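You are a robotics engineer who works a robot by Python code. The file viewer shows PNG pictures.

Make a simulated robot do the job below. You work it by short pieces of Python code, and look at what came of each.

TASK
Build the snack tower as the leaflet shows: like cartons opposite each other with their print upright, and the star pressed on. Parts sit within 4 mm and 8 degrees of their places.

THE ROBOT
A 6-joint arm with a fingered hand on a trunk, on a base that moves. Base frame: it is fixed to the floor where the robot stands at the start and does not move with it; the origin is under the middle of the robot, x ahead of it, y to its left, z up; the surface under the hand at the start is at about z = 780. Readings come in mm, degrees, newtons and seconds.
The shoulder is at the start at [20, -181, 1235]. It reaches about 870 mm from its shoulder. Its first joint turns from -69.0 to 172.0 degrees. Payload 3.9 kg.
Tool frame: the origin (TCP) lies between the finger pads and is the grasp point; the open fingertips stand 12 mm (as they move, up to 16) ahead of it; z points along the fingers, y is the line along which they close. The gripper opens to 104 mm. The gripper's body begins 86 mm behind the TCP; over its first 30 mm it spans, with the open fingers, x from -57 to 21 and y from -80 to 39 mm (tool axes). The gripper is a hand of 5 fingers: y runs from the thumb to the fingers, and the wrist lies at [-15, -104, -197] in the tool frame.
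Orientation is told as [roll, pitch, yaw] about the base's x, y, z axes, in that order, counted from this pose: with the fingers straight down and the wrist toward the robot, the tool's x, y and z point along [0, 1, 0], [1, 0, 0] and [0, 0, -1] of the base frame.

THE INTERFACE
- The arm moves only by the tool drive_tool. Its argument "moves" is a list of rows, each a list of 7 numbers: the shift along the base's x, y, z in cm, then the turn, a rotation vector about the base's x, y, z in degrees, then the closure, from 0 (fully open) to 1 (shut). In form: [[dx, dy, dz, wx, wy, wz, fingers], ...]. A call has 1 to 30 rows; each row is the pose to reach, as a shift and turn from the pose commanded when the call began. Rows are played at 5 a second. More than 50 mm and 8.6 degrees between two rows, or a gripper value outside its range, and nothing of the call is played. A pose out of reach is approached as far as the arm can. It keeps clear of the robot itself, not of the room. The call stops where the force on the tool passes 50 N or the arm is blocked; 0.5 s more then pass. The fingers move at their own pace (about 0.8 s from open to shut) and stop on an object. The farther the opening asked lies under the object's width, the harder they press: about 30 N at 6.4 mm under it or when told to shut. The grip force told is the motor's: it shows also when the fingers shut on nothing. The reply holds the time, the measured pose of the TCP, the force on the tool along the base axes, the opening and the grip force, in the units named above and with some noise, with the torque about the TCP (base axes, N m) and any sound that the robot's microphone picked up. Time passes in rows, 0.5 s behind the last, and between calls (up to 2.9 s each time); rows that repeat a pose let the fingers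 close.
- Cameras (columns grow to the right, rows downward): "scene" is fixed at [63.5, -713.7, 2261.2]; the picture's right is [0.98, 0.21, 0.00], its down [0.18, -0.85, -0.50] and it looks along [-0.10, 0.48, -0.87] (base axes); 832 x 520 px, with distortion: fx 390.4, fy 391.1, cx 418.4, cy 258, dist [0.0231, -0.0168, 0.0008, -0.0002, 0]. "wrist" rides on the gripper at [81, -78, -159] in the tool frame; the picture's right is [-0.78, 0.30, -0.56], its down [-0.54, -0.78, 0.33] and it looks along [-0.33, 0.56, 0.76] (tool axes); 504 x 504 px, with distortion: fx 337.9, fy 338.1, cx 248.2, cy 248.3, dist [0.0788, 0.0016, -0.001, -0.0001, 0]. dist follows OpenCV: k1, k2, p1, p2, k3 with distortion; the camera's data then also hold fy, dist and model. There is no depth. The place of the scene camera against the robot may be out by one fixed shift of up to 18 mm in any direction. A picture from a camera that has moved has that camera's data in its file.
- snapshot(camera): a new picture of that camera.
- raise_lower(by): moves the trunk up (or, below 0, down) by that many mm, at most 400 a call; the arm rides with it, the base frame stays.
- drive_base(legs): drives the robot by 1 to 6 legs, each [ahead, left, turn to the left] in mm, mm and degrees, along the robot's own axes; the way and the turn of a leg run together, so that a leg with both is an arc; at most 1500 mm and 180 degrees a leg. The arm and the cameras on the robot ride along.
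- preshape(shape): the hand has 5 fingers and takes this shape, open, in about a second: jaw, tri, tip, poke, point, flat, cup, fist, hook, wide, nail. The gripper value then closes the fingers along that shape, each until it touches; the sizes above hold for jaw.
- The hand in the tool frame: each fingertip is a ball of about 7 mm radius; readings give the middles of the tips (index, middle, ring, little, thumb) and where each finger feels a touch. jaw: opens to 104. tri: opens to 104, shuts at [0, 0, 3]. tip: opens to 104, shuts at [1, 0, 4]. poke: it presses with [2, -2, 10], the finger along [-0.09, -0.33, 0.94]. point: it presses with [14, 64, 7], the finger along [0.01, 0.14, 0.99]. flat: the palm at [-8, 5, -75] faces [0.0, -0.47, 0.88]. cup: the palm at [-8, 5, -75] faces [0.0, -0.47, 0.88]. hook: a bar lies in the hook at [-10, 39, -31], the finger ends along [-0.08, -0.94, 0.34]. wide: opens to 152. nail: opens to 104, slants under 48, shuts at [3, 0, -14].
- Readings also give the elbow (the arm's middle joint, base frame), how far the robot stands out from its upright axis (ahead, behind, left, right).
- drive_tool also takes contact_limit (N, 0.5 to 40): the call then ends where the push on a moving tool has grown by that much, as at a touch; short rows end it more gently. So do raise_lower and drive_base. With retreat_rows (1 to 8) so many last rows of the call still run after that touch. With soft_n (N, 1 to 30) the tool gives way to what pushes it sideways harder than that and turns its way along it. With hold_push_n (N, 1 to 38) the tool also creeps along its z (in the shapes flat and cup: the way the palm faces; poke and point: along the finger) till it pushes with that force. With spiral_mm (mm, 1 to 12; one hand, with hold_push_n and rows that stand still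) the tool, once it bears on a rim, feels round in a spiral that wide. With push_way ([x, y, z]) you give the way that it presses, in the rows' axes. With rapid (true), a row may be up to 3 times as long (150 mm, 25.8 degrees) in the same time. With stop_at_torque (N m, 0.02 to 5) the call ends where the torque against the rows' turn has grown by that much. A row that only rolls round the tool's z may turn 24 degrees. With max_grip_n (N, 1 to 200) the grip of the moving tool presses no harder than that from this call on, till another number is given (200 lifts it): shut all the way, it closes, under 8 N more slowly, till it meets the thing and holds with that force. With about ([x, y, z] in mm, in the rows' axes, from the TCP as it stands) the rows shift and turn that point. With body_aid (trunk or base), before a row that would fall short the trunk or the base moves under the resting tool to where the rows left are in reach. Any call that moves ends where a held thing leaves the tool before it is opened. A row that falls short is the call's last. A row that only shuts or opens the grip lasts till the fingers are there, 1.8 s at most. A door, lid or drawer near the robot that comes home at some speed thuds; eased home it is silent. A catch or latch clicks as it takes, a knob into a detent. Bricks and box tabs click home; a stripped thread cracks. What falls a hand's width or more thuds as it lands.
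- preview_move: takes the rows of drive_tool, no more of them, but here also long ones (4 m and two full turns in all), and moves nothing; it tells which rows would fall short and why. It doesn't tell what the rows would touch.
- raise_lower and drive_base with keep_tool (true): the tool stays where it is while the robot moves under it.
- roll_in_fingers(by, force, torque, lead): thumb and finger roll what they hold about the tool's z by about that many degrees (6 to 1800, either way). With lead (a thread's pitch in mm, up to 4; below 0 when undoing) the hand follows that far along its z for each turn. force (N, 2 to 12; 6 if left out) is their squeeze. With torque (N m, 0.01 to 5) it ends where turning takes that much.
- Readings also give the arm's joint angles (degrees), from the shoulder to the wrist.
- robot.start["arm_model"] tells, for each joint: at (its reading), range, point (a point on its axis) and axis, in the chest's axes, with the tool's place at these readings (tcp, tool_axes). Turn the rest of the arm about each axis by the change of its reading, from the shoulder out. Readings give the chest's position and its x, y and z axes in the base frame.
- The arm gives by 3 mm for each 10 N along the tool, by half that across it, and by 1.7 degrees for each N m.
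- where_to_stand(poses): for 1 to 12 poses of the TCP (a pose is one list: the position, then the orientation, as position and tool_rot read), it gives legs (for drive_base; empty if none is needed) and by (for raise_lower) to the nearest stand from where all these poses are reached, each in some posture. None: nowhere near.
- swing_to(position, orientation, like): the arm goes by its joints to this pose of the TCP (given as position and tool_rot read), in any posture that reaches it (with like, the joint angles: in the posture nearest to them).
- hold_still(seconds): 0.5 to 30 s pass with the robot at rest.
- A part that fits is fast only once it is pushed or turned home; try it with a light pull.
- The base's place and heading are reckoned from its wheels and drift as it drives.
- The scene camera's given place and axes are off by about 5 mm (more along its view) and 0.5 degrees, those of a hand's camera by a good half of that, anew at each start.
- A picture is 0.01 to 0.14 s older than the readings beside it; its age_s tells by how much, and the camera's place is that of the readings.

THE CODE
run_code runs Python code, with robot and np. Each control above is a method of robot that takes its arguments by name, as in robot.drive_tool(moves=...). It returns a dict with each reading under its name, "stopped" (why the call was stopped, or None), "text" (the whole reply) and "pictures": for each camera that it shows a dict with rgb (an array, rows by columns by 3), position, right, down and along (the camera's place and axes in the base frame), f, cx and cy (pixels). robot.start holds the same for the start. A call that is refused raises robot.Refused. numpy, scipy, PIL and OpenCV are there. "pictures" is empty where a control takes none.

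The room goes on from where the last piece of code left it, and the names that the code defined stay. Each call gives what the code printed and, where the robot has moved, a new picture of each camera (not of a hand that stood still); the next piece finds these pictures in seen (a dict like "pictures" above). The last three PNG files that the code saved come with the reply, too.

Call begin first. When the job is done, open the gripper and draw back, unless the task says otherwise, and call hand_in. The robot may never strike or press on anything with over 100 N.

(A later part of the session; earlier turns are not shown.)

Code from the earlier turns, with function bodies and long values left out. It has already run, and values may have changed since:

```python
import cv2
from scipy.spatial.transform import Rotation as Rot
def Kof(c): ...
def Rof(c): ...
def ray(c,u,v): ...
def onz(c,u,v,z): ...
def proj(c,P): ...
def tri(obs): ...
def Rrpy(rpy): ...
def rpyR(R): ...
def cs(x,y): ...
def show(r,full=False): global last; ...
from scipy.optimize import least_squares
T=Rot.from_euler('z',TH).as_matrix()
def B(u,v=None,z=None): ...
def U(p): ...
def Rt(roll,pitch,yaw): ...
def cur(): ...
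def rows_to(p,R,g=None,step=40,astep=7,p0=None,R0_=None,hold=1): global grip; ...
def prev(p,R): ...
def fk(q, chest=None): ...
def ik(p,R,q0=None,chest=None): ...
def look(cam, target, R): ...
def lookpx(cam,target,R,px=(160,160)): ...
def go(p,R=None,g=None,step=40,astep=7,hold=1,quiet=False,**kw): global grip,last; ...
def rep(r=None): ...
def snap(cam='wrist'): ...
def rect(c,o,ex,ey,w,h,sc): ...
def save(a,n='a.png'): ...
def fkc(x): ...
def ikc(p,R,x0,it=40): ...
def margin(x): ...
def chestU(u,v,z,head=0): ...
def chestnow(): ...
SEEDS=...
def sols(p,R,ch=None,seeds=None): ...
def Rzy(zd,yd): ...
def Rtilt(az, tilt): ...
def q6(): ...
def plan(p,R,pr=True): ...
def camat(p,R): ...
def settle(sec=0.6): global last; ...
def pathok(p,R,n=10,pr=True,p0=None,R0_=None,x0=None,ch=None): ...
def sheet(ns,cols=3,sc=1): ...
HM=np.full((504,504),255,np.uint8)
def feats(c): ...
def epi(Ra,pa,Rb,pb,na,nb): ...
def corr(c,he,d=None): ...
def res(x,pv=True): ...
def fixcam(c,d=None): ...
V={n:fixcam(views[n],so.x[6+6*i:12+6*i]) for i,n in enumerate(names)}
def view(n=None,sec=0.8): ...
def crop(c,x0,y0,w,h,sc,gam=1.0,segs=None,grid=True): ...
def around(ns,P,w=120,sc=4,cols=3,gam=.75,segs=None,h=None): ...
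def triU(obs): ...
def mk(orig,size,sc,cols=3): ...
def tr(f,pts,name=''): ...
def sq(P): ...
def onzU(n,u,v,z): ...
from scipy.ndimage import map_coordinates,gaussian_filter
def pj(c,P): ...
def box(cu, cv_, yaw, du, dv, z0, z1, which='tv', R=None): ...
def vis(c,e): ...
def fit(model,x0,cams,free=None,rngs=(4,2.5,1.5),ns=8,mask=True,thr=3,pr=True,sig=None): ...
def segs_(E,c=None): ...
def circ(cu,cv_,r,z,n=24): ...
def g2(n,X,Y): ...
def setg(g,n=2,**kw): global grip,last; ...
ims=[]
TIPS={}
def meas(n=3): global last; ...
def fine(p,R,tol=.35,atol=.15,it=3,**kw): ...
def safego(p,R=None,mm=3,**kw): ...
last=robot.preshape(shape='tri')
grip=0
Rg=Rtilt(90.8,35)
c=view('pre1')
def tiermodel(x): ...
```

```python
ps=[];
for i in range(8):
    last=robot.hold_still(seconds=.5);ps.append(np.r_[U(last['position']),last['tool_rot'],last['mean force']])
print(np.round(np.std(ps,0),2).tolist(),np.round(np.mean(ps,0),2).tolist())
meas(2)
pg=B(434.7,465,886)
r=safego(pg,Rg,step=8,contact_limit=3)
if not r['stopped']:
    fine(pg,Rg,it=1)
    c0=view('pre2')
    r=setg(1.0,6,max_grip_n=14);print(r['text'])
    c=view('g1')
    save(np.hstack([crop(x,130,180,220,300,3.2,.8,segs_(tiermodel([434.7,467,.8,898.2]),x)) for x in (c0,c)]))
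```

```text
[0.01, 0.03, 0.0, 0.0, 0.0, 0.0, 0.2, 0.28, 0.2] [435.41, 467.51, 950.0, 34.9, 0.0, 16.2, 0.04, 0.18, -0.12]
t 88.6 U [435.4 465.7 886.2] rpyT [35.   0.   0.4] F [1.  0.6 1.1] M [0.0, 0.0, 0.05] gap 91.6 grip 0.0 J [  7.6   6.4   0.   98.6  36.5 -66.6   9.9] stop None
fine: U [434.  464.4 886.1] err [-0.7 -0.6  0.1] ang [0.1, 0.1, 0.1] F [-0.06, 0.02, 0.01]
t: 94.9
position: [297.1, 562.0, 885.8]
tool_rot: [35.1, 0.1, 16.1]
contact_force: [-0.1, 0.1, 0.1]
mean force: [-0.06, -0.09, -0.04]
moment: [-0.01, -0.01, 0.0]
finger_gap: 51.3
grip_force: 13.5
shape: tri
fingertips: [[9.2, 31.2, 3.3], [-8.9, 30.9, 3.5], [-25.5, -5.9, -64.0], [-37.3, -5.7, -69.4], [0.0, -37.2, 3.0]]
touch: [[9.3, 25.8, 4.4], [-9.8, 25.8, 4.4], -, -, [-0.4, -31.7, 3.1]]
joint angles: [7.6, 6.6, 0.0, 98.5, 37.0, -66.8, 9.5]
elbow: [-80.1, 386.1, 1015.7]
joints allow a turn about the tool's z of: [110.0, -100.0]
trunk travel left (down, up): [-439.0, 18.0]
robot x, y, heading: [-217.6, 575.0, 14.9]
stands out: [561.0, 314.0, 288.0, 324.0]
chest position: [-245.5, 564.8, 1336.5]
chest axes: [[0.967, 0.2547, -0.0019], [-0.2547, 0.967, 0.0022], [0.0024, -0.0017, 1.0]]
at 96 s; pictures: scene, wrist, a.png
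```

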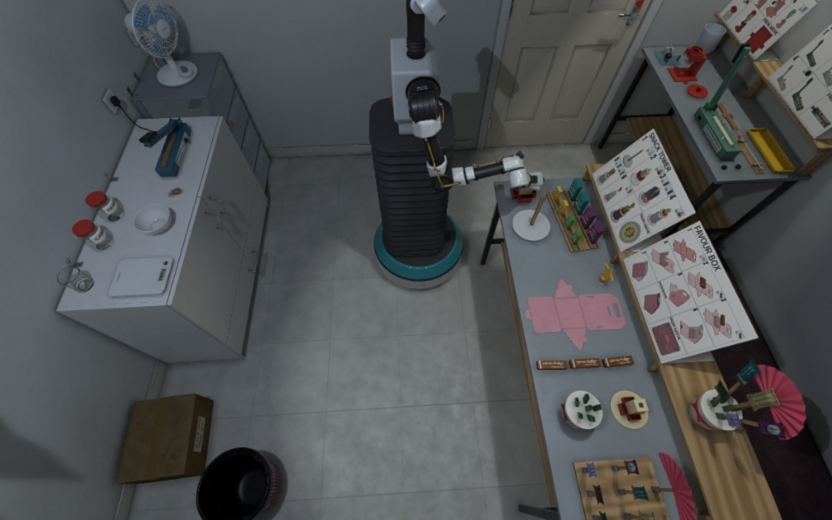

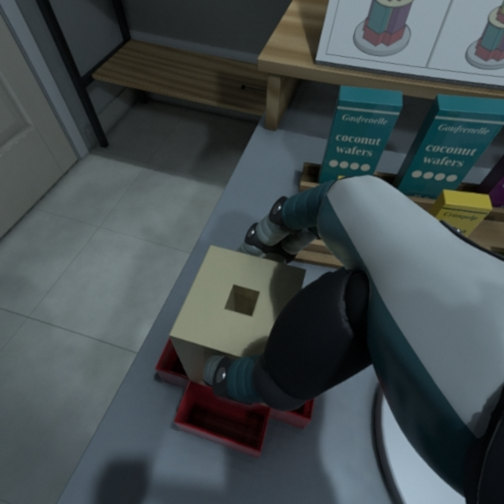

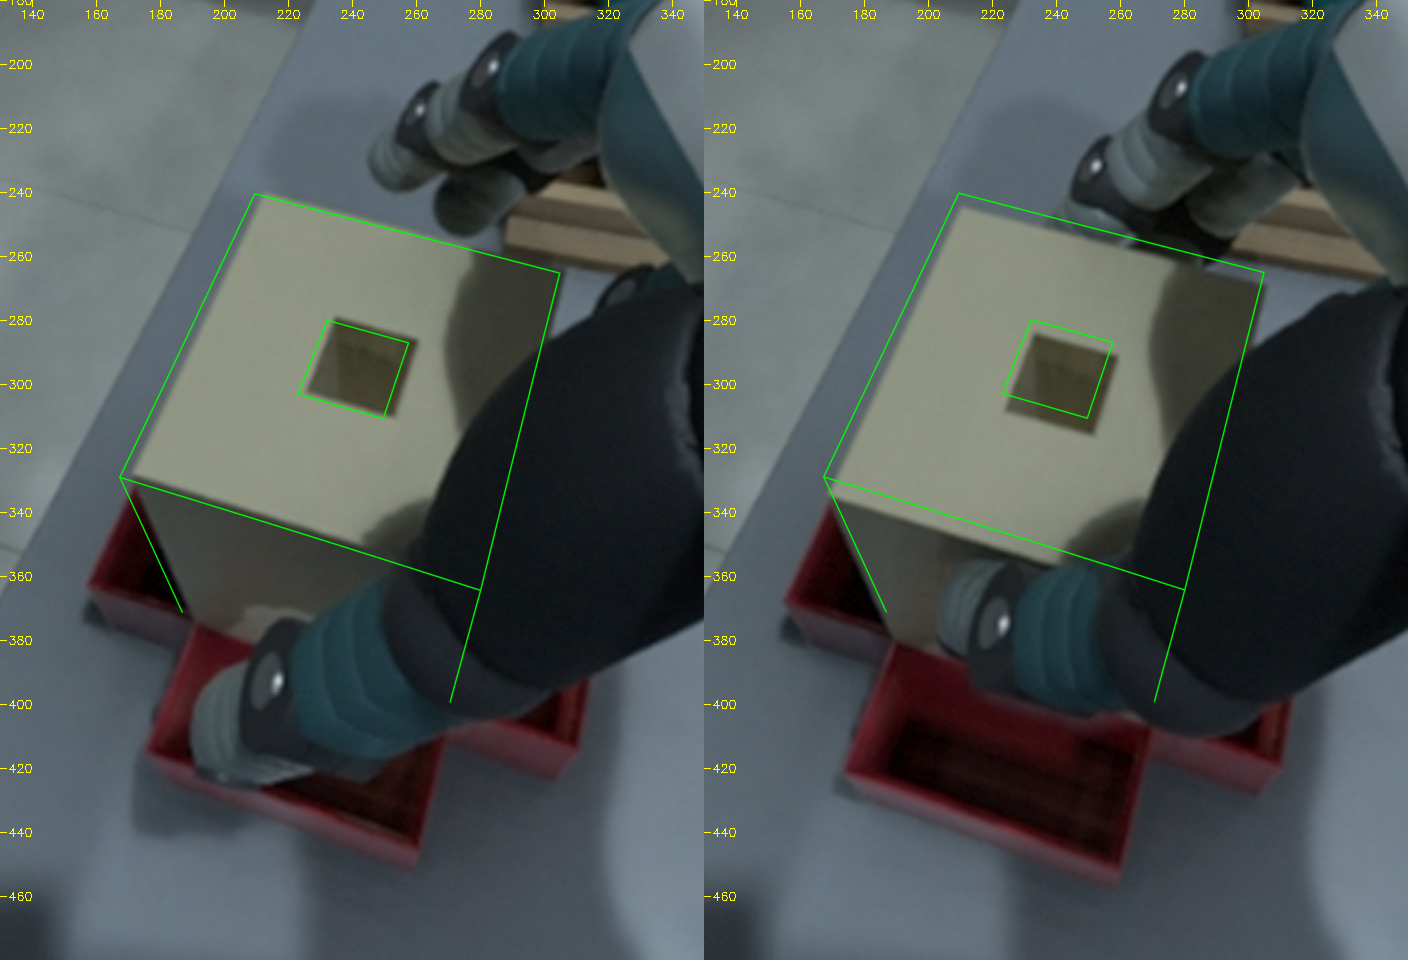

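```python
p,R=cur()
safego(p+[0,0,25],Rg,step=8)
meas(3);print('F',np.round(last['Fm'],2).tolist(),last['moment'],last.get('touch'))
c=view('g2')
def xf(E,o,Rm): return [(o+Rm@e[0],o+Rm@e[1],Rm@e[2],Rm@e[3]) for e in E]
def tierE(core,hole,H,pw,po,ph,wall=None,z0=None):
    # origin: centre of top face
    E=box(0,0,0,core,core,-H+ph+3,0)+[(e[0],e[1],e[3],e[3]) for e in box(0,0,0,hole,hole,-1,0,'t')]
    up=np.array([0,0,1.])
    for k in range(4):
        Rz=Rot.from_euler('z',90*k,degrees=True).as_matrix()
        b=box((po+core/2)/2,0,0,po-core/2,pw,-H,-H+ph,'tbv')
        b=[e for e in b if max(e[0][0],e[1][0])>core/2+1]
        E+=xf(b,np.zeros(3),Rz)
    return E
def occl(c,P,boxes):
    # P table frame points (...,3); boxes: list of (o,R,lo,hi); True where hidden
    cam=U(c['position']);hid=np.zeros(P.shape[:-1],bool)
    for o,Rm,lo,hi in boxes:
        a=(P-o)@Rm;d=(cam-o)@Rm-a;d=np.where(np.abs(d)<1e-9,1e-9,d)
        t1=(np.array(lo)+.4-a)/d;t2=(np.array(hi)-.4-a)/d
        tn=np.minimum(t1,t2).max(-1);tf=np.maximum(t1,t2).min(-1);hid|=(tf>np.maximum(tn,0))&(tn<1)
    return hid
import inspect
def fit2(model,x0,cams,free=None,rngs=(4,2.5,1.5),ns=8,thr=3,pr=True,sig=None,boxes=None,ret=False):
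    # model(x,c)->edges ; boxes(x,c)->occluders
    x=np.array(x0,float);free=list(range(len(x))) if free is None else list(free)
    cams=[V[c] if isinstance(c,str) else c for c in cams];ts=np.linspace(.1,.9,ns)
    def pts(x,c):
        E=model(x,c);a=np.array([e[0] for e in E]);b=np.array([e[1] for e in E]);return B(a[:,None]+(b-a)[:,None]*ts[None,:,None]),E
    for rg in rngs:
        obs=[]
        for c in cams:
            P,E=pts(x,c)
            if 'sm' not in c: c['sm']=gaussian_filter(np.sqrt(c['rgb'].astype(float)*255),(0.6,0.6,0))
            uv=pj(c,P);t=uv[:,-1]-uv[:,0];L=np.linalg.norm(t,axis=1);t/=L[:,None];n=np.c_[-t[:,1],t[:,0]];H,W=c['rgb'].shape[:2]
            ok=np.array([vis(c,e) for e in E])[:,None]&(L>2)[:,None]&(uv[...,0]>4)&(uv[...,0]<W-5)&(uv[...,1]>4)&(uv[...,1]<H-5)
            if H==504: ok&=c.get('mask',HM)[np.clip(uv[...,1].astype(int),0,503),np.clip(uv[...,0].astype(int),0,503)]>0
            if boxes: ok&=~occl(c,U(P),boxes(x,c))
            ii,jj=np.nonzero(ok)
            if not len(ii): continue
            ss=np.arange(-rg-.5,rg+.51,.25);Q=uv[ii,jj][:,None]+n[ii][:,None]*ss[None,:,None]
            pf=np.stack([sum(map_coordinates(c['sm'][...,k],[Q[...,1]+o*t[ii][:,None,1],Q[...,0]+o*t[ii][:,None,0]],order=1) for o in(-1,0,1))/3 for k in range(3)],-1)
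            g=np.linalg.norm(pf[:,4:]-pf[:,:-4],axis=-1);s2=ss[2:-2];k=g.argmax(1);gm=g.max(1)
            good=(gm>thr)&(k>0)&(k<len(s2)-1)
            wv=np.clip(g-.75*gm[:,None],0,None)*(np.abs(s2[None]-s2[k][:,None])<1.3);off=(wv*s2).sum(1)/(wv.sum(1)+1e-9)
            obs.append((c,ii[good],jj[good],(uv[ii,jj]+n[ii]*off[:,None])[good],n[ii][good]))
        def f(y):
            xx=x.copy();xx[free]=y
            r=np.concatenate([((pj(c,pts(xx,c)[0][i,j])-m)*n).sum(1) for c,i,j,m,n in obs])
            if sig is not None: r=np.r_[r,.3*((xx-np.array(x0))/np.array(sig))[free]]
            return r
        so=least_squares(f,x[free],loss='cauchy',f_scale=.5,max_nfev=25);x[free]=so.x
    sd=.4*np.sqrt(np.diag(np.linalg.pinv(so.jac.T@so.jac)))
    if pr: print(np.round(x,2).tolist(),'n',len(so.fun),'med',np.round(np.median(np.abs(so.fun)),2),'sd',np.round(sd,2).tolist())
    return x
def RV(w): return cv2.Rodrigues(np.radians(np.array(w,float)))[0]
def tierB(core,hole,H,pw,po,ph): return [((-core/2,-core/2,-H),(core/2,core/2,0)),((-po,-pw/2,-H),(po,pw/2,-H+ph)),((-pw/2,-po,-H),(pw/2,po,-H+ph))]
def draw(c,E,boxes,x0,y0,w,h,sc,gam=.8,a=None,col=(0,255,0)):
    if a is None: a=crop(c,x0,y0,w,h,sc,gam)
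    for e in E:
        if not vis(c,e): continue
        L=np.linalg.norm(e[0]-e[1]);P=np.linspace(e[0],e[1],max(2,int(L/1.5)))
        if boxes: P=P[~occl(c,P,boxes)]
        for u,v in (pj(c,B(P))-[x0,y0])*sc:
            if 0<=u<a.shape[1]-1 and 0<=v<a.shape[0]-1: cv2.circle(a,(int(u*16),int(v*16)),10,col,-1,cv2.LINE_AA,4)
    return a
mod=lambda x,c:xf(tierE(*x[4:]),x[:3],RV([0,0,x[3]]));bx=lambda x,c:[(x[:3],RV([0,0,x[3]]),*b) for b in tierB(*x[4:])]
xb=fit2(mod,[434.7,467,898.2,.8,58.6,14.8,118,56,54.5,40],list('fhjkdl'),boxes=bx)
BIG=xb[4:]
HG=np.full((504,504),255,np.uint8)
cv2.fillPoly(HG,[np.array([[238,245],[250,218],[285,192],[340,168],[385,170],[504,232],[504,504],[440,504],[365,375],[300,415],[265,412],[215,402],[198,375],[210,350],[260,348],[275,305],[305,278],[300,262]])],0)
def posefit(c,dims,x0,**kw):
    E0=tierE(*dims);B0=tierB(*dims)
    return fit2(lambda x,c:xf(E0,x[:3],RV(x[3:6])),x0,c if isinstance(c,list) else [c],boxes=lambda x,c:[(x[:3],RV(x[3:6]),*b) for b in B0],ns=12,**kw)
def drawtier(c,dims,x,*a,**k): return draw(c,xf(tierE(*dims),x[:3],RV(x[3:6])),[(x[:3],RV(x[3:6]),*b) for b in tierB(*dims)],*a,**k)
x=posefit(V['pre2'],BIG,[434.7,465.5,898.2,0,0,.8])
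V['g1']['mask']=HG;x1=posefit(V['g1'],BIG,[432.3,465.5,898.2,0,0,.8])
c['mask']=HG;x2=posefit(c,BIG,[432.3,465.5,898.2+25,0,0,.8]);print(U(c['tcp'][0]))
save(np.hstack([drawtier(V['pre2'],BIG,x,130,180,220,300,3.2),drawtier(c,BIG,x2,130,180,220,300,3.2)]))
```

```text
t 97.1 U [433.  464.3 911. ] rpyT [35.1  0.1  0.9] F [ 0.5 -0.   0. ] M [0.02, -0.01, 0.01] gap 51.3 grip 13.9 J [  8.    6.9   0.  102.6  36.3 -70.3  12.4] stop None
    touch: [[9.3, 25.9, 4.0], [-8.8, 26.1, 4.9], -, -, [0.8, -32.2, 3.5]]
F [0.2, 0.04, -0.7] [-0.01, 0.0, 0.0] [[9.6, 25.9, 3.1], [-9.6, 26.4, 4.5], None, None, [-0.2, -31.6, 2.6]]
[434.7, 467.03, 898.3, 0.94, 58.55, 14.76, 119.16, 56.24, 54.51, 37.29] n 962 med 0.27 sd [0.03, 0.03, 0.11, 0.05, 0.07, 0.07, 0.26, 0.09, 0.05, 0.29]
[435.21, 465.42, 899.03, -0.13, 0.44, 0.92] n 167 med 0.29 sd [0.11, 0.07, 0.23, 0.06, 0.06, 0.08]
[431.8, 465.13, 899.1, 0.09, 0.44, 1.38] n 204 med 0.31 sd [0.11, 0.07, 0.22, 0.07, 0.06, 0.08]
[429.51, 466.34, 924.04, -0.05, 0.08, 0.82] n 171 med 0.24 sd [0.11, 0.08, 0.24, 0.06, 0.07, 0.11]
[432.9 464.2 910.9]
at 99 s; pictures: scene, wrist, a.png
```

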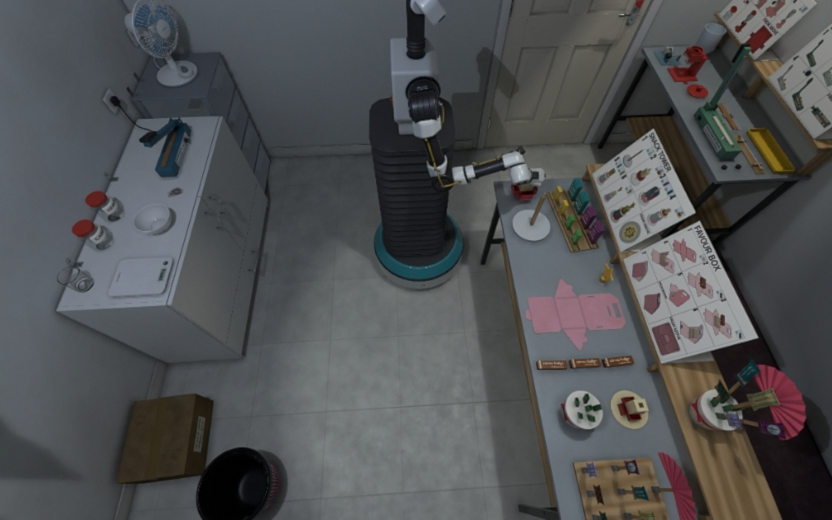

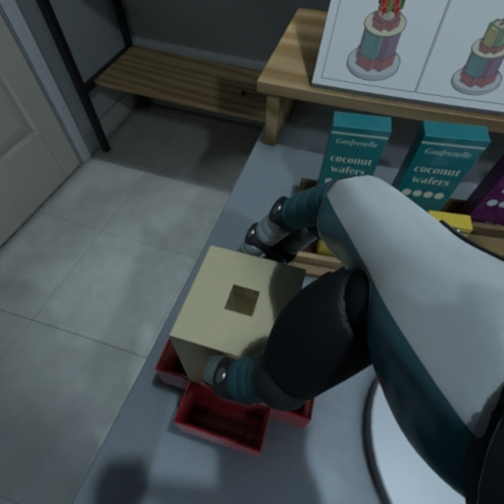

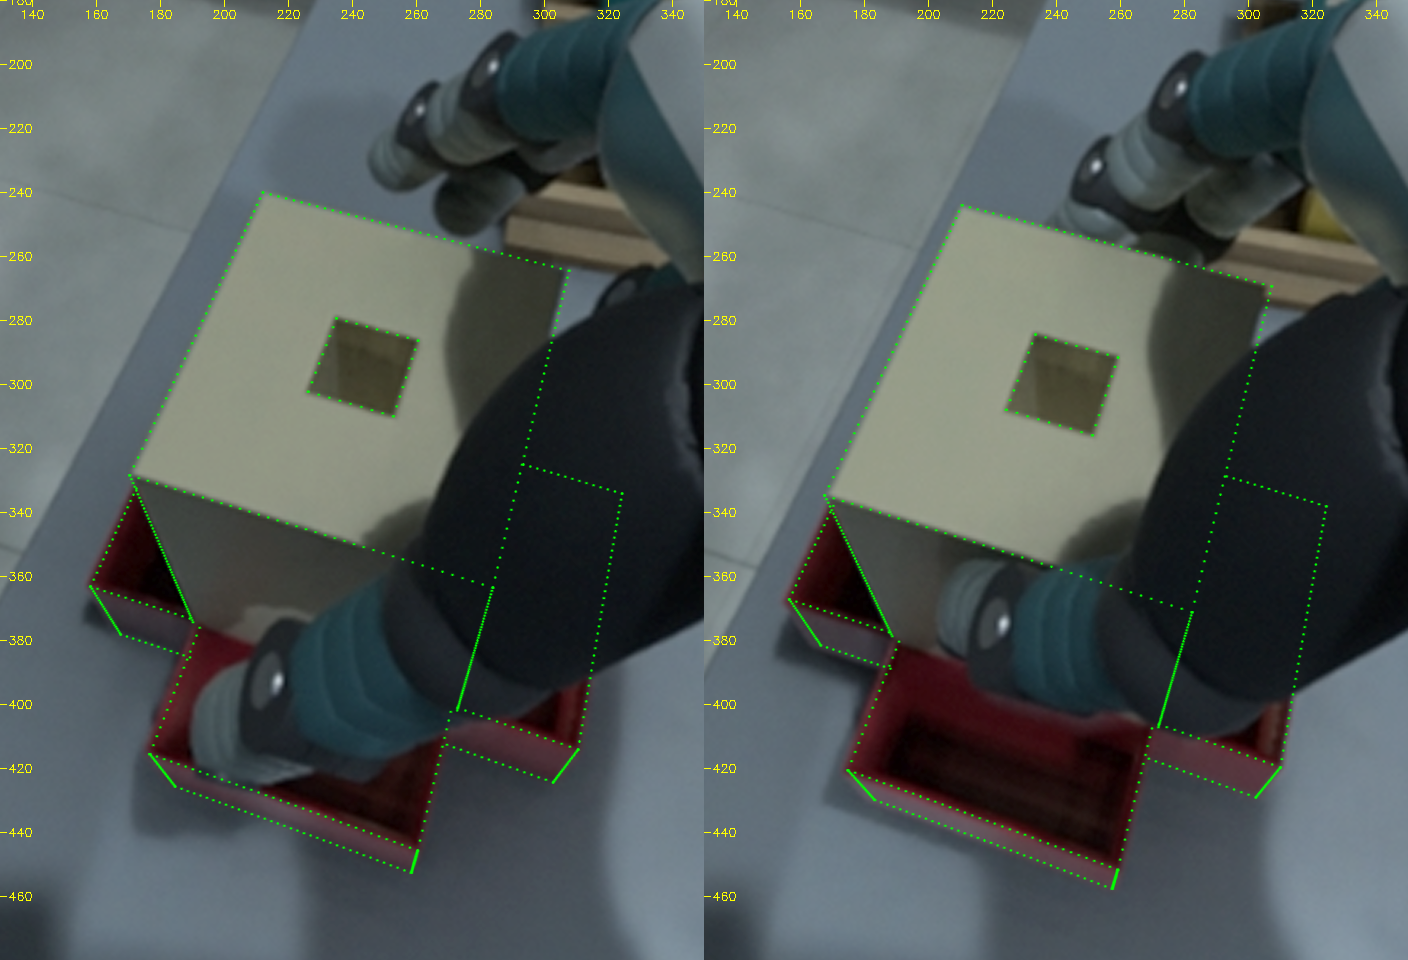

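```python
Rp=Rtilt(90.5,35)
safego(B(433,464,1050),Rp,step=25)
safego(B(433,440,1145),Rp,step=25)
safego(B(435,180,1145),Rp,step=25)
for n,P in (('t1',(435,185,1140)),('t2',(435,205,1140)),('t3',(520,240,1140))):
    safego(B(*P),Rp,step=20,quiet=True);c=view(n);c['mask']=HG
save(np.hstack([V[n]['rgb'] for n in ('t1','t2','t3')]))
```

```text
t 101.0 U [ 434.2  462.  1051.2] rpyT [34.9 -0.1  0.4] F [-0.2  0.1 -1. ] M [0.02, -0.01, 0.04] gap 51.3 grip 14.2 J [ 16.4   9.6   0.  118.6  36.2 -89.8  27.1] stop None
    touch: [[9.7, 26.1, 3.3], [-9.2, 26.0, 4.7], -, -, [1.0, -30.9, 3.1]]
t 102.3 U [ 431.4  441.2 1144.9] rpyT [34.9 -0.1  0.4] F [ 0.   0.1 -0.4] M [-0.0, -0.01, -0.03] gap 50.8 grip 14.1 J [ 26.1  18.2   0.  123.7  45.8 -99.3  38.5] stop None
    touch: [[8.9, 25.8, 3.8], [-9.1, 26.5, 3.8], -, -, [1.3, -31.7, 2.4]]
t 105.0 U [ 437.4  180.3 1144.9] rpyT [35.1  0.   0.5] F [ 0.1 -0.2  0.5] M [0.01, 0.03, 0.02] gap 50.4 grip 14.5 J [ 25.2  62.1   0.   90.8  90.7 -74.9  14.6] stop None
    touch: [[8.7, 26.4, 3.5], [-9.5, 26.0, 3.9], -, -, [0.8, -32.1, 3.3]]
at 111 s; pictures: scene, wrist, a.png
```

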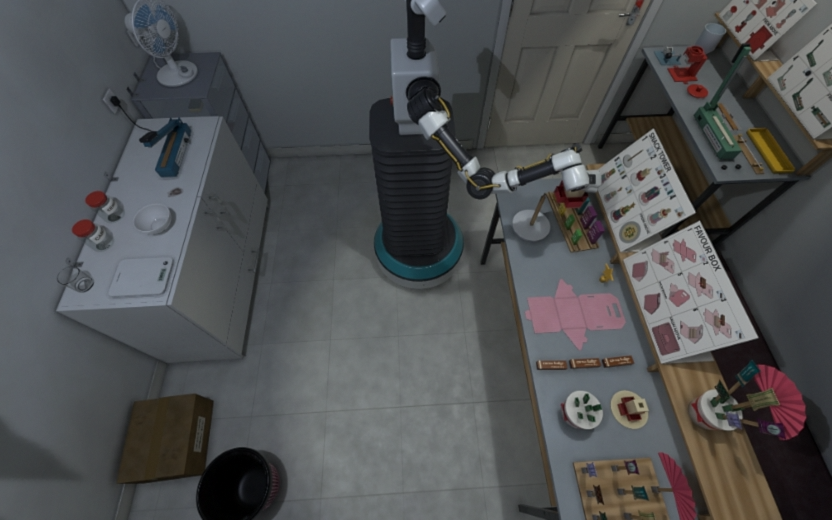

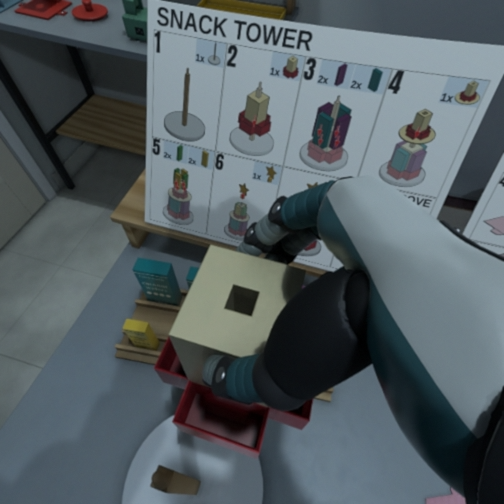

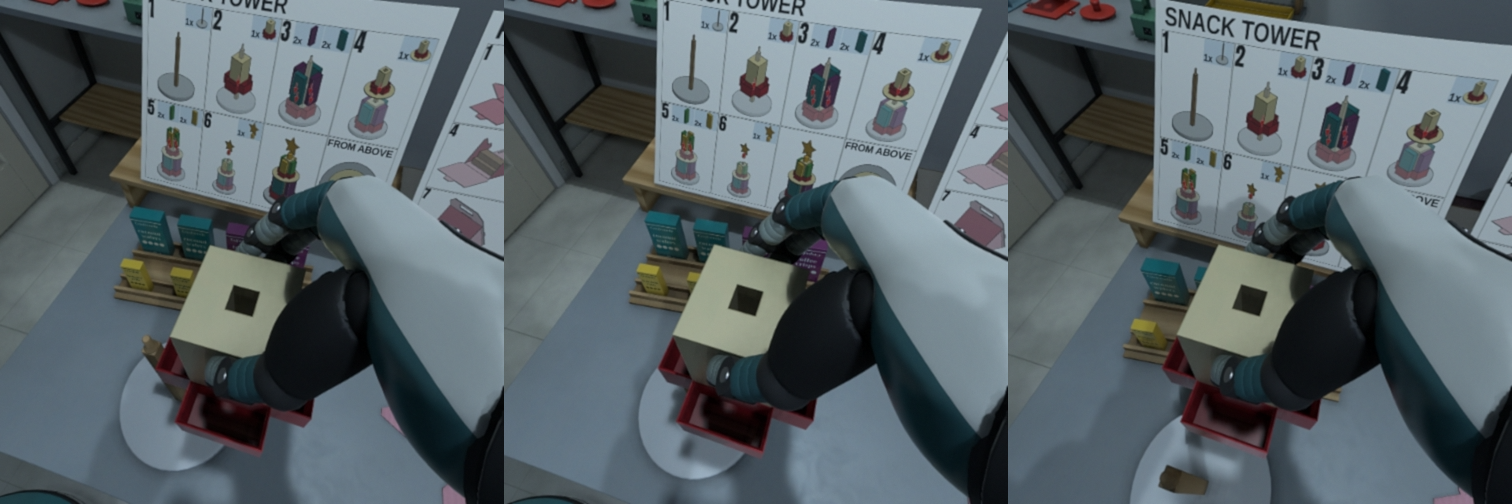

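```python
def intool(x,c):
    p,R=c['tcp'];return R.T@(B(x[:3])-p),R.T@T@RV(x[3:6])
def fromtool(h,p,R): return np.r_[U(p+R@h[0]),Rot.from_matrix(T.T@R@h[1]).as_rotvec(degrees=True)]
BIG=np.array([58.55,14.76,118.5,57,55.1,37.5])
H0=intool(x2,V['g2']);HS=[]
for n in ('t1','t2','t3'):
    c=V[n];x=posefit(c,BIG,fromtool(H0,*c['tcp']));c['x']=x;HS.append(intool(x,c));print('  tcp',U(c['tcp'][0]),'in tool',HS[-1][0])
def tb(c): return [(c['x'][:3],RV(c['x'][3:6]),np.array(b[0])-3,np.array(b[1])+3) for b in tierB(*BIG)]
def poleE(u,v,z0=800): return box(u,v,0.3,13.1,13.1,z0,995.5,'v')+circ(u,v,3.7,1016.8,6)
for n in ('t1','t2','t3'):
    print(n);fit2(lambda x,c:circ(x[0],x[1],84.9,794.3,48),[432.8,278],[n],boxes=lambda x,c:tb(c),ns=3,rngs=(3,2,1.5))
    if n!='t2': fit2(lambda x,c:poleE(x[0],x[1],900),[432.6,277.9],[n],boxes=lambda x,c:tb(c),ns=12,rngs=(3,2,1.5))
save(np.hstack([draw(V[n],poleE(432.6,277.9)+circ(432.8,278,84.9,794.3,48),tb(V[n]),100,310,130,190,5.5) for n in ('t1','t3')]))
```

```text
[431.78, 184.55, 1150.82, 0.27, -0.04, 2.26] n 226 med 0.2 sd [0.09, 0.06, 0.19, 0.04, 0.05, 0.07]
  tcp [ 433.6  183.  1140.7] in tool [ 7.1 -1.8 -7.4]
[431.78, 207.92, 1151.26, 0.41, 0.54, 0.7] n 220 med 0.21 sd [0.1, 0.06, 0.2, 0.04, 0.05, 0.07]
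  tcp [ 434.   207.4 1139.6] in tool [ 7.2 -2.3 -9.2]
[517.27, 240.32, 1151.78, 0.51, 0.65, 0.61] n 213 med 0.18 sd [0.09, 0.06, 0.19, 0.05, 0.05, 0.07]
  tcp [ 520.7  239.2 1139.4] in tool [ 8.  -3.5 -9.5]
t1
[433.03, 277.54] n 74 med 0.07 sd [0.08, 0.1]
[432.98, 277.29] n 76 med 0.43 sd [0.12, 0.14]
t2
[431.79, 277.44] n 65 med 0.08 sd [0.08, 0.11]
t3
[431.22, 277.58] n 36 med 0.07 sd [0.25, 0.1]
[431.19, 279.32] n 70 med 0.68 sd [0.09, 0.08]
at 111 s; pictures: a.png
```

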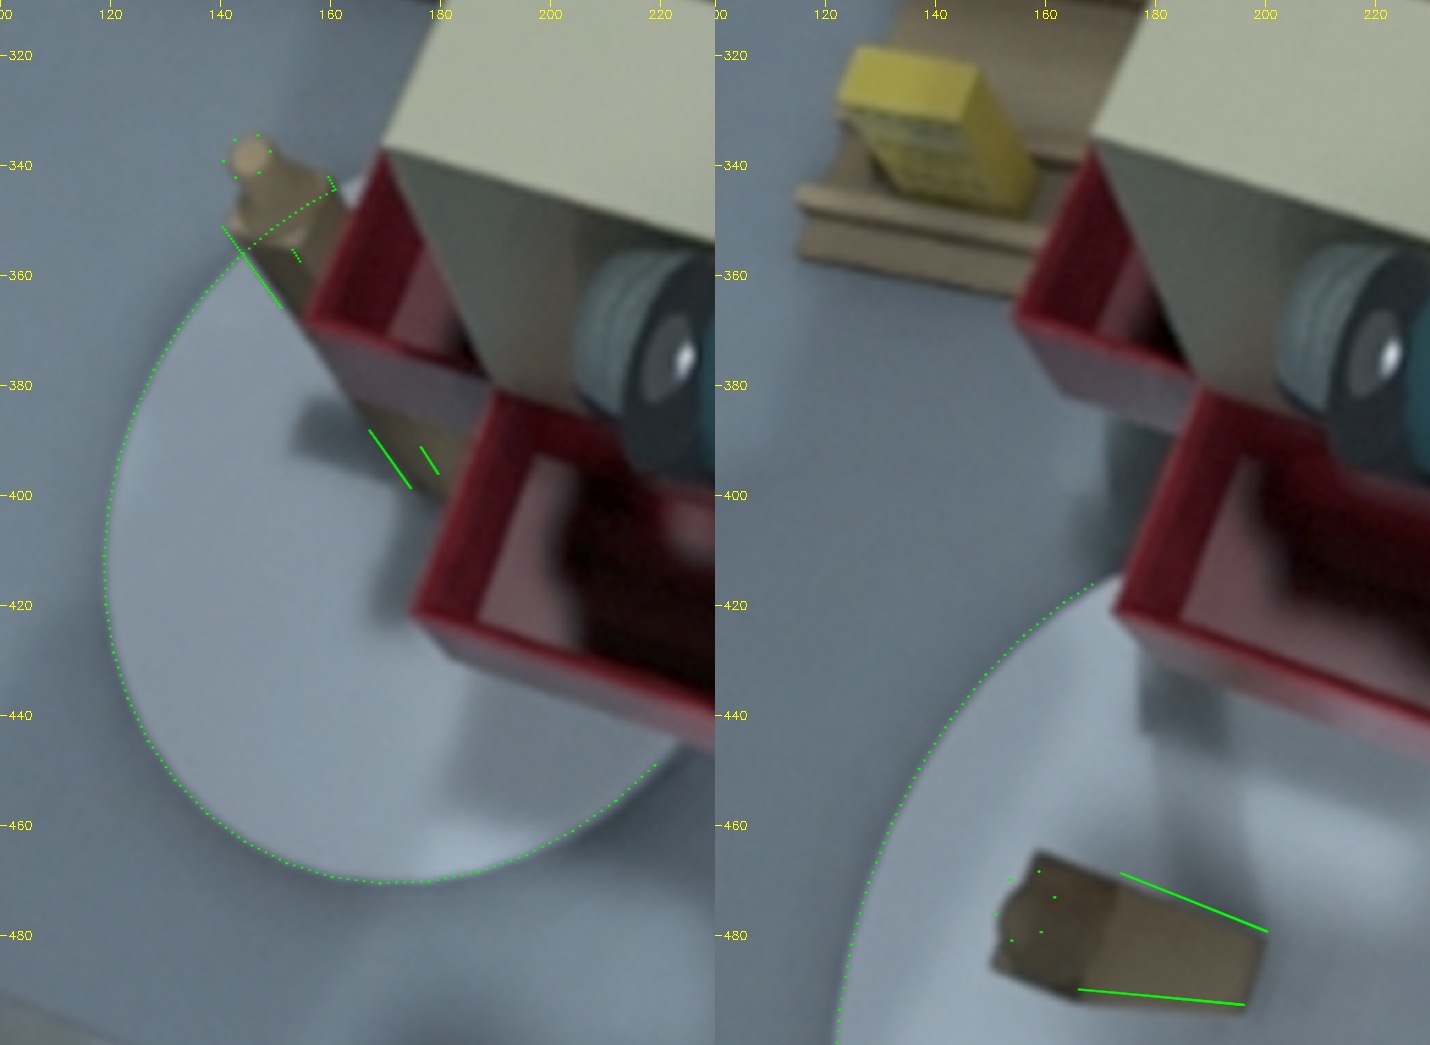

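```python
Hc=HS[-1]
def track(dims,n=None,pr=True):
    global Hc
    c=view(n);c['mask']=HG;x=posefit(c,dims,fromtool(Hc,*c['tcp']),pr=False);c['x']=x;Hc=intool(x,c)
    bot=x[:3]+RV(x[3:6])@[0,0,-dims[2]]
    if pr: print('tcp',U(c['tcp'][0]),'top',np.round(x,2).tolist(),'bottom',bot,'in tool',Hc[0])
    return c,x,bot
def toolfor(h,P,Rm=None,yaw=0):
    Ro=T@(RV([0,0,yaw]) if Rm is None else Rm);R=Ro@h[1].T;return B(P)-R@h[0],R
def platefit(c,bxs):
    return fit2(lambda x,c:circ(x[0],x[1],84.9,794.3,48),[432.8,278],[c],boxes=lambda x,c:bxs,ns=3,rngs=(3,2,1.5))
PU,PV=432.3,277.6
safego(*toolfor(Hc,[PU,PV,1150],yaw=.4),step=15,quiet=True)
for i in range(2):
    c,x,bot=track(BIG);platefit(c,tb(c))
    go(*toolfor(Hc,[PU,PV,1142],yaw=.4),quiet=True)
c,x,bot=track(BIG);platefit(c,tb(c))
save(drawtier(c,BIG,x,130,180,240,320,3.2))
```

```text
tcp [ 435.6  276.1 1138. ] top [433.05, 277.04, 1149.68, -0.21, -0.39, 0.76] bottom [ 433.9  276.6 1031.2] in tool [ 7.4 -2.5 -9.1]
[432.87, 278.34] n 50 med 0.17 sd [0.12, 0.1]
tcp [ 433.2  277.8 1131. ] top [430.91, 277.63, 1142.57, -0.16, -0.36, 0.26] bottom [ 431.7  277.3 1024.1] in tool [ 6.4 -2.2 -9.7]
[432.02, 277.64] n 51 med 0.18 sd [0.11, 0.1]
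tcp [ 435.1  277.  1128.8] top [432.79, 277.84, 1140.14, 0.05, 0.22, 0.64] bottom [ 432.3  277.9 1021.6] in tool [ 7.2 -2.3 -8.8]
[432.15, 277.84] n 54 med 0.21 sd [0.11, 0.11]
at 117 s; pictures: scene, wrist, a.png
```

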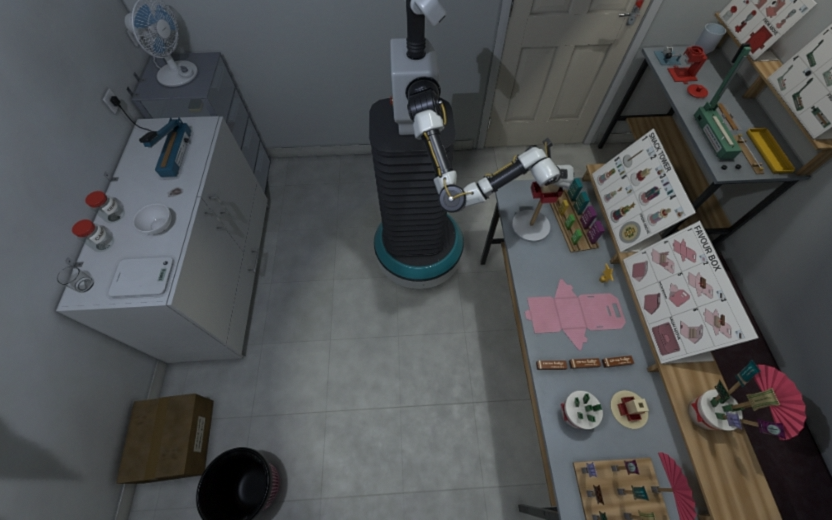

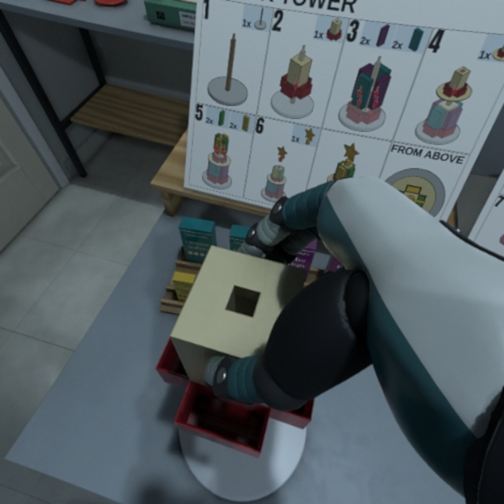

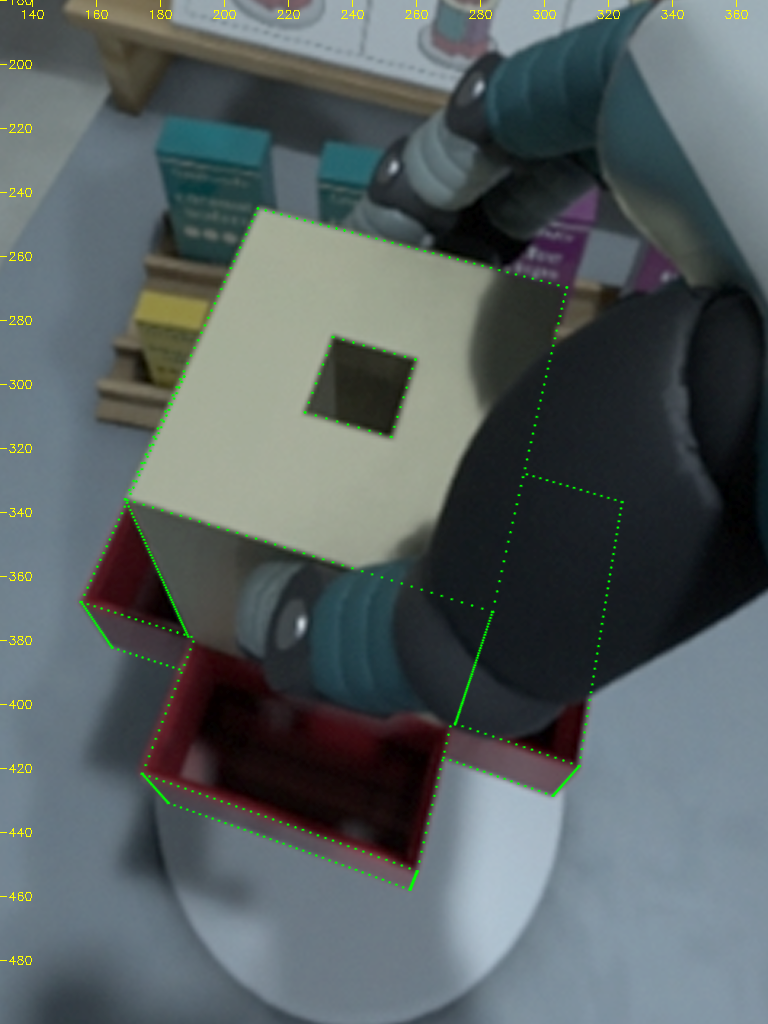

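```python
def rel(d,w=(0,0,0),step=3,hold=2,g=None,quiet=False,**kw):
    global last,grip
    if g is not None: grip=g
    d=B(d);w=B(w);n=min(30-hold,max(1,int(np.ceil(max(np.linalg.norm(d)/step,np.linalg.norm(w)/5)))))
    rows=[[float(x) for x in np.r_[d*i/n/10,w*i/n,grip]] for i in list(range(1,n+1))+[n]*hold]
    last=robot.drive_tool(moves=rows,**kw)
    if not quiet or last['stopped']: rep()
    return last
r=rel([0,0,-40],step=2,contact_limit=2.5)
c,x,bot=track(BIG);platefit(c,tb(c));print(U(last['mean force']))
```

```text
t 121.5 U [ 436.1  277.6 1089.3] rpyT [34.9  0.2  0.3] F [ 0.   0.4 -1.7] M [0.01, -0.01, 0.0] gap 50.8 grip 13.8 J [ 15.3  52.6   0.  106.5  76.1 -69.4  26.3] stop None
    touch: [[8.5, 26.2, 3.7], [-9.9, 26.1, 4.0], -, -, [0.6, -32.9, 3.4]]
tcp [ 436.1  277.6 1089.4] top [432.75, 279.36, 1102.0, -0.23, 0.53, 0.34] bottom [431.7 278.9 983.5] in tool [ 8.7 -3.4 -9.3]
[431.82, 278.84] n 54 med 0.18 sd [0.09, 0.1]
[-0.1  0.  -0.6]
at 122 s; pictures: scene, wrist
```

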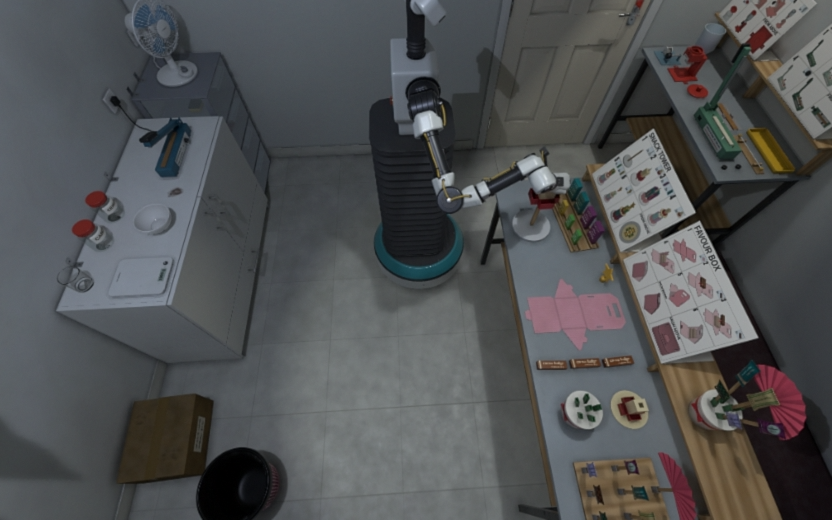

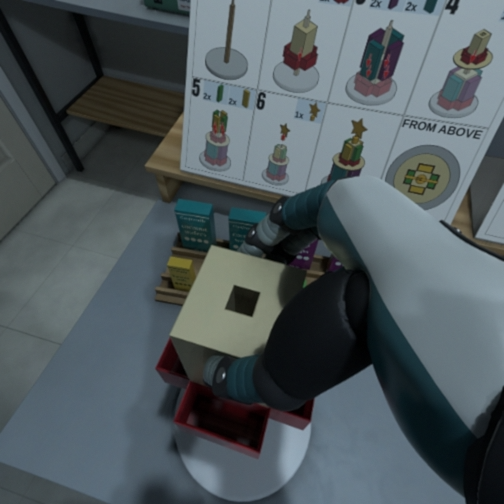

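```python
for dz in (45,45,45,45):
    r=rel([0,0,-dz],step=3,contact_limit=3)
    c,x,bot=track(BIG);print('  F',U(last['mean force']));platefit(c,tb(c))
    if r['stopped']:break
```

```text
t 125.9 U [ 435.2  277.  1045.1] rpyT [34.9  0.2  0.3] F [-0.3 -0.1 -0.5] M [-0.0, 0.03, -0.01] gap 50.4 grip 14.2 J [ 12.8  48.6   0.  103.2  73.6 -67.3  21.5] stop None
    touch: [[8.7, 26.2, 4.3], [-8.7, 26.5, 4.3], -, -, [0.6, -31.4, 3.0]]
tcp [ 435.5  277.2 1045.2] top [434.63, 278.95, 1056.83, -0.68, 1.11, -0.04] bottom [432.3 277.6 938.4] in tool [ 8.1 -0.9 -8.5]
  F [-0.5 -0.  -0.4]
[432.52, 278.03] n 61 med 0.17 sd [0.08, 0.08]
t 130.3 U [435.4 276.5 999.5] rpyT [34.9  0.2  0.3] F [ 0.4 -0.1 -0.7] M [-0.01, -0.04, 0.02] gap 50.4 grip 14.1 J [ 10.8  44.6   0.   99.2  71.5 -65.   16.1] stop None
    touch: [[8.8, 26.7, 4.2], [-9.9, 25.7, 4.8], -, -, [-0.1, -31.8, 3.7]]
tcp [435.4 276.4 999.6] top [432.43, 278.28, 1011.17, -0.46, 0.63, 0.76] bottom [431.1 277.3 892.7] in tool [ 8.2 -3.  -8.4]
  F [-0.   0.4 -0.8]
[431.62, 278.12] n 63 med 0.16 sd [0.07, 0.08]
t 134.8 U [435.6 276.6 953.7] rpyT [34.9  0.2  0.3] F [-0.4 -0.4 -0.5] M [-0.04, -0.02, 0.03] gap 51.2 grip 14.0 J [ 10.2  40.2   0.   93.9  69.8 -63.2  10. ] stop None
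    touch: [[7.8, 26.1, 3.3], [-8.7, 26.3, 4.4], -, -, [0.4, -32.5, 2.5]]
tcp [435.2 276.5 953.7] top [433.09, 276.9, 966.01, -0.12, 0.34, 0.63] bottom [432.4 276.6 847.5] in tool [ 7.4 -2.2 -9.8]
  F [ 0.1 -0.2 -0.4]
[432.88, 276.85] n 62 med 0.16 sd [0.06, 0.07]
t 139.2 U [435.5 278.2 909. ] rpyT [34.9  0.2  0.3] F [ 0.6  0.3 -0.9] M [0.01, 0.01, -0.01] gap 51.1 grip 14.0 J [ 10.5  36.1   0.   87.2  68.9 -61.1   3. ] stop None
    touch: [[7.6, 25.7, 3.5], [-9.1, 25.7, 4.2], -, -, [-0.3, -32.0, 2.6]]
tcp [435.4 278.4 909. ] top [433.32, 276.69, 921.31, 0.08, 0.56, 0.56] bottom [432.2 276.8 802.8] in tool [  5.7  -2.2 -11.1]
  F [ 0.   0.2 -0.4]
[432.82, 276.43] n 75 med 0.26 sd [0.05, 0.07]
at 140 s; pictures: scene, wrist
```

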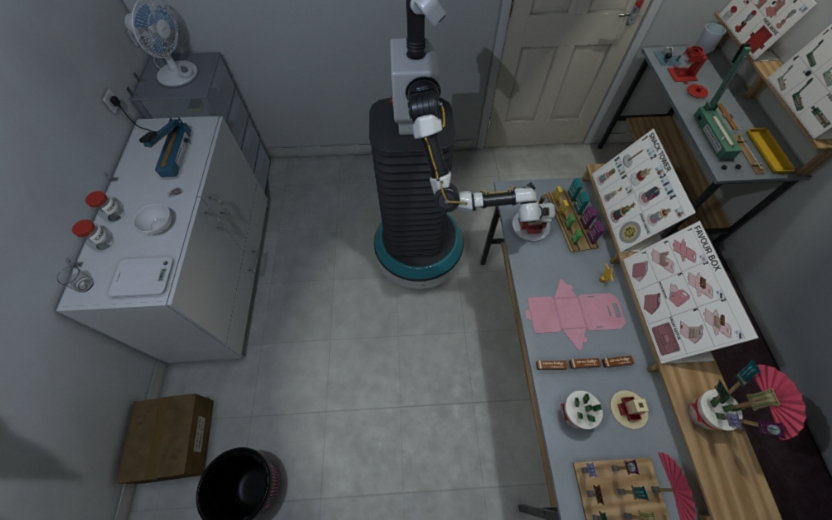

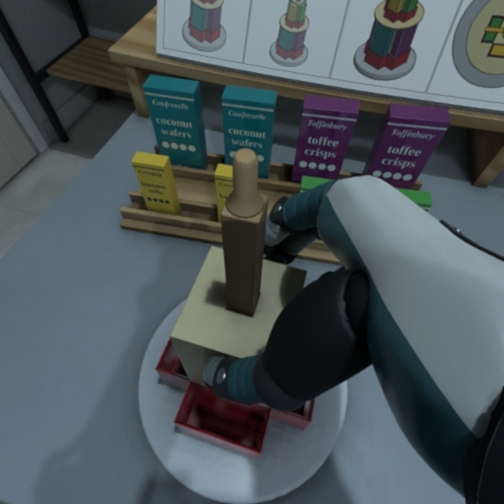

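```python
r=rel([0,0,-12],step=1,contact_limit=2)
c,x,bot=track(BIG);print('  F',U(last['mean force']))
assert bot[2]<796.5
setg(.15,5);rep()
rel([0,-45,45],step=8,contact_limit=4)
rel([0,-40,90],step=20)
c=view('s1')
x=posefit(c,BIG,[432.8,277.5,912.8,0,0,.5])
```

```text
t 142.6 U [435.7 277.6 901.9] rpyT [34.9  0.2  0.3] F [ 0.1 -0.9  0.1] M [-0.01, -0.04, -0.02] gap 51.1 grip 13.9 J [ 10.5  35.6   0.   86.1  68.9 -60.8   2. ] stop stopped in row 10: the force on the tool changed by as much as was asked; the commanded pose now lies on the row's line, as far along as the tool got
    touch: [[8.6, 26.6, 3.5], [-8.3, 26.4, 3.4], -, -, [0.6, -31.8, 3.3]]
tcp [435.7 277.6 901.9] top [432.94, 278.01, 914.02, 0.13, 0.46, 0.31] bottom [432.  278.3 795.5] in tool [ 7.3 -2.8 -9.7]
  F [-0.2 -0.5 -0.3]
t 145.3 U [435.8 277.8 902.1] rpyT [34.9  0.2  0.3] F [0.  1.6 0.1] M [-0.01, 0.0, -0.01] gap 89.0 grip 0.0 J [ 10.6  35.6   0.   86.1  68.9 -60.8   2. ] stop None
t 148.4 U [435.  234.2 947.4] rpyT [34.9  0.2  0.3] F [ 0.3 -0.4 -0.6] M [-0.01, -0.03, 0.01] gap 89.0 grip 0.0 J [ 12.4  43.8   0.   85.7  76.8 -62.8   2.5] stop None
t 149.9 U [ 435.4  191.6 1037.6] rpyT [34.9  0.2  0.3] F [-0.5  0.   0.5] M [0.03, -0.05, 0.0] gap 89.0 grip 0.0 J [ 16.1  55.3   0.   88.1  86.  -66.8   7.1] stop None
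[432.53, 278.57, 912.88, -0.34, 0.39, 0.37] n 246 med 0.15 sd [0.1, 0.14, 0.38, 0.06, 0.06, 0.07]
at 151 s; pictures: scene, wrist
```

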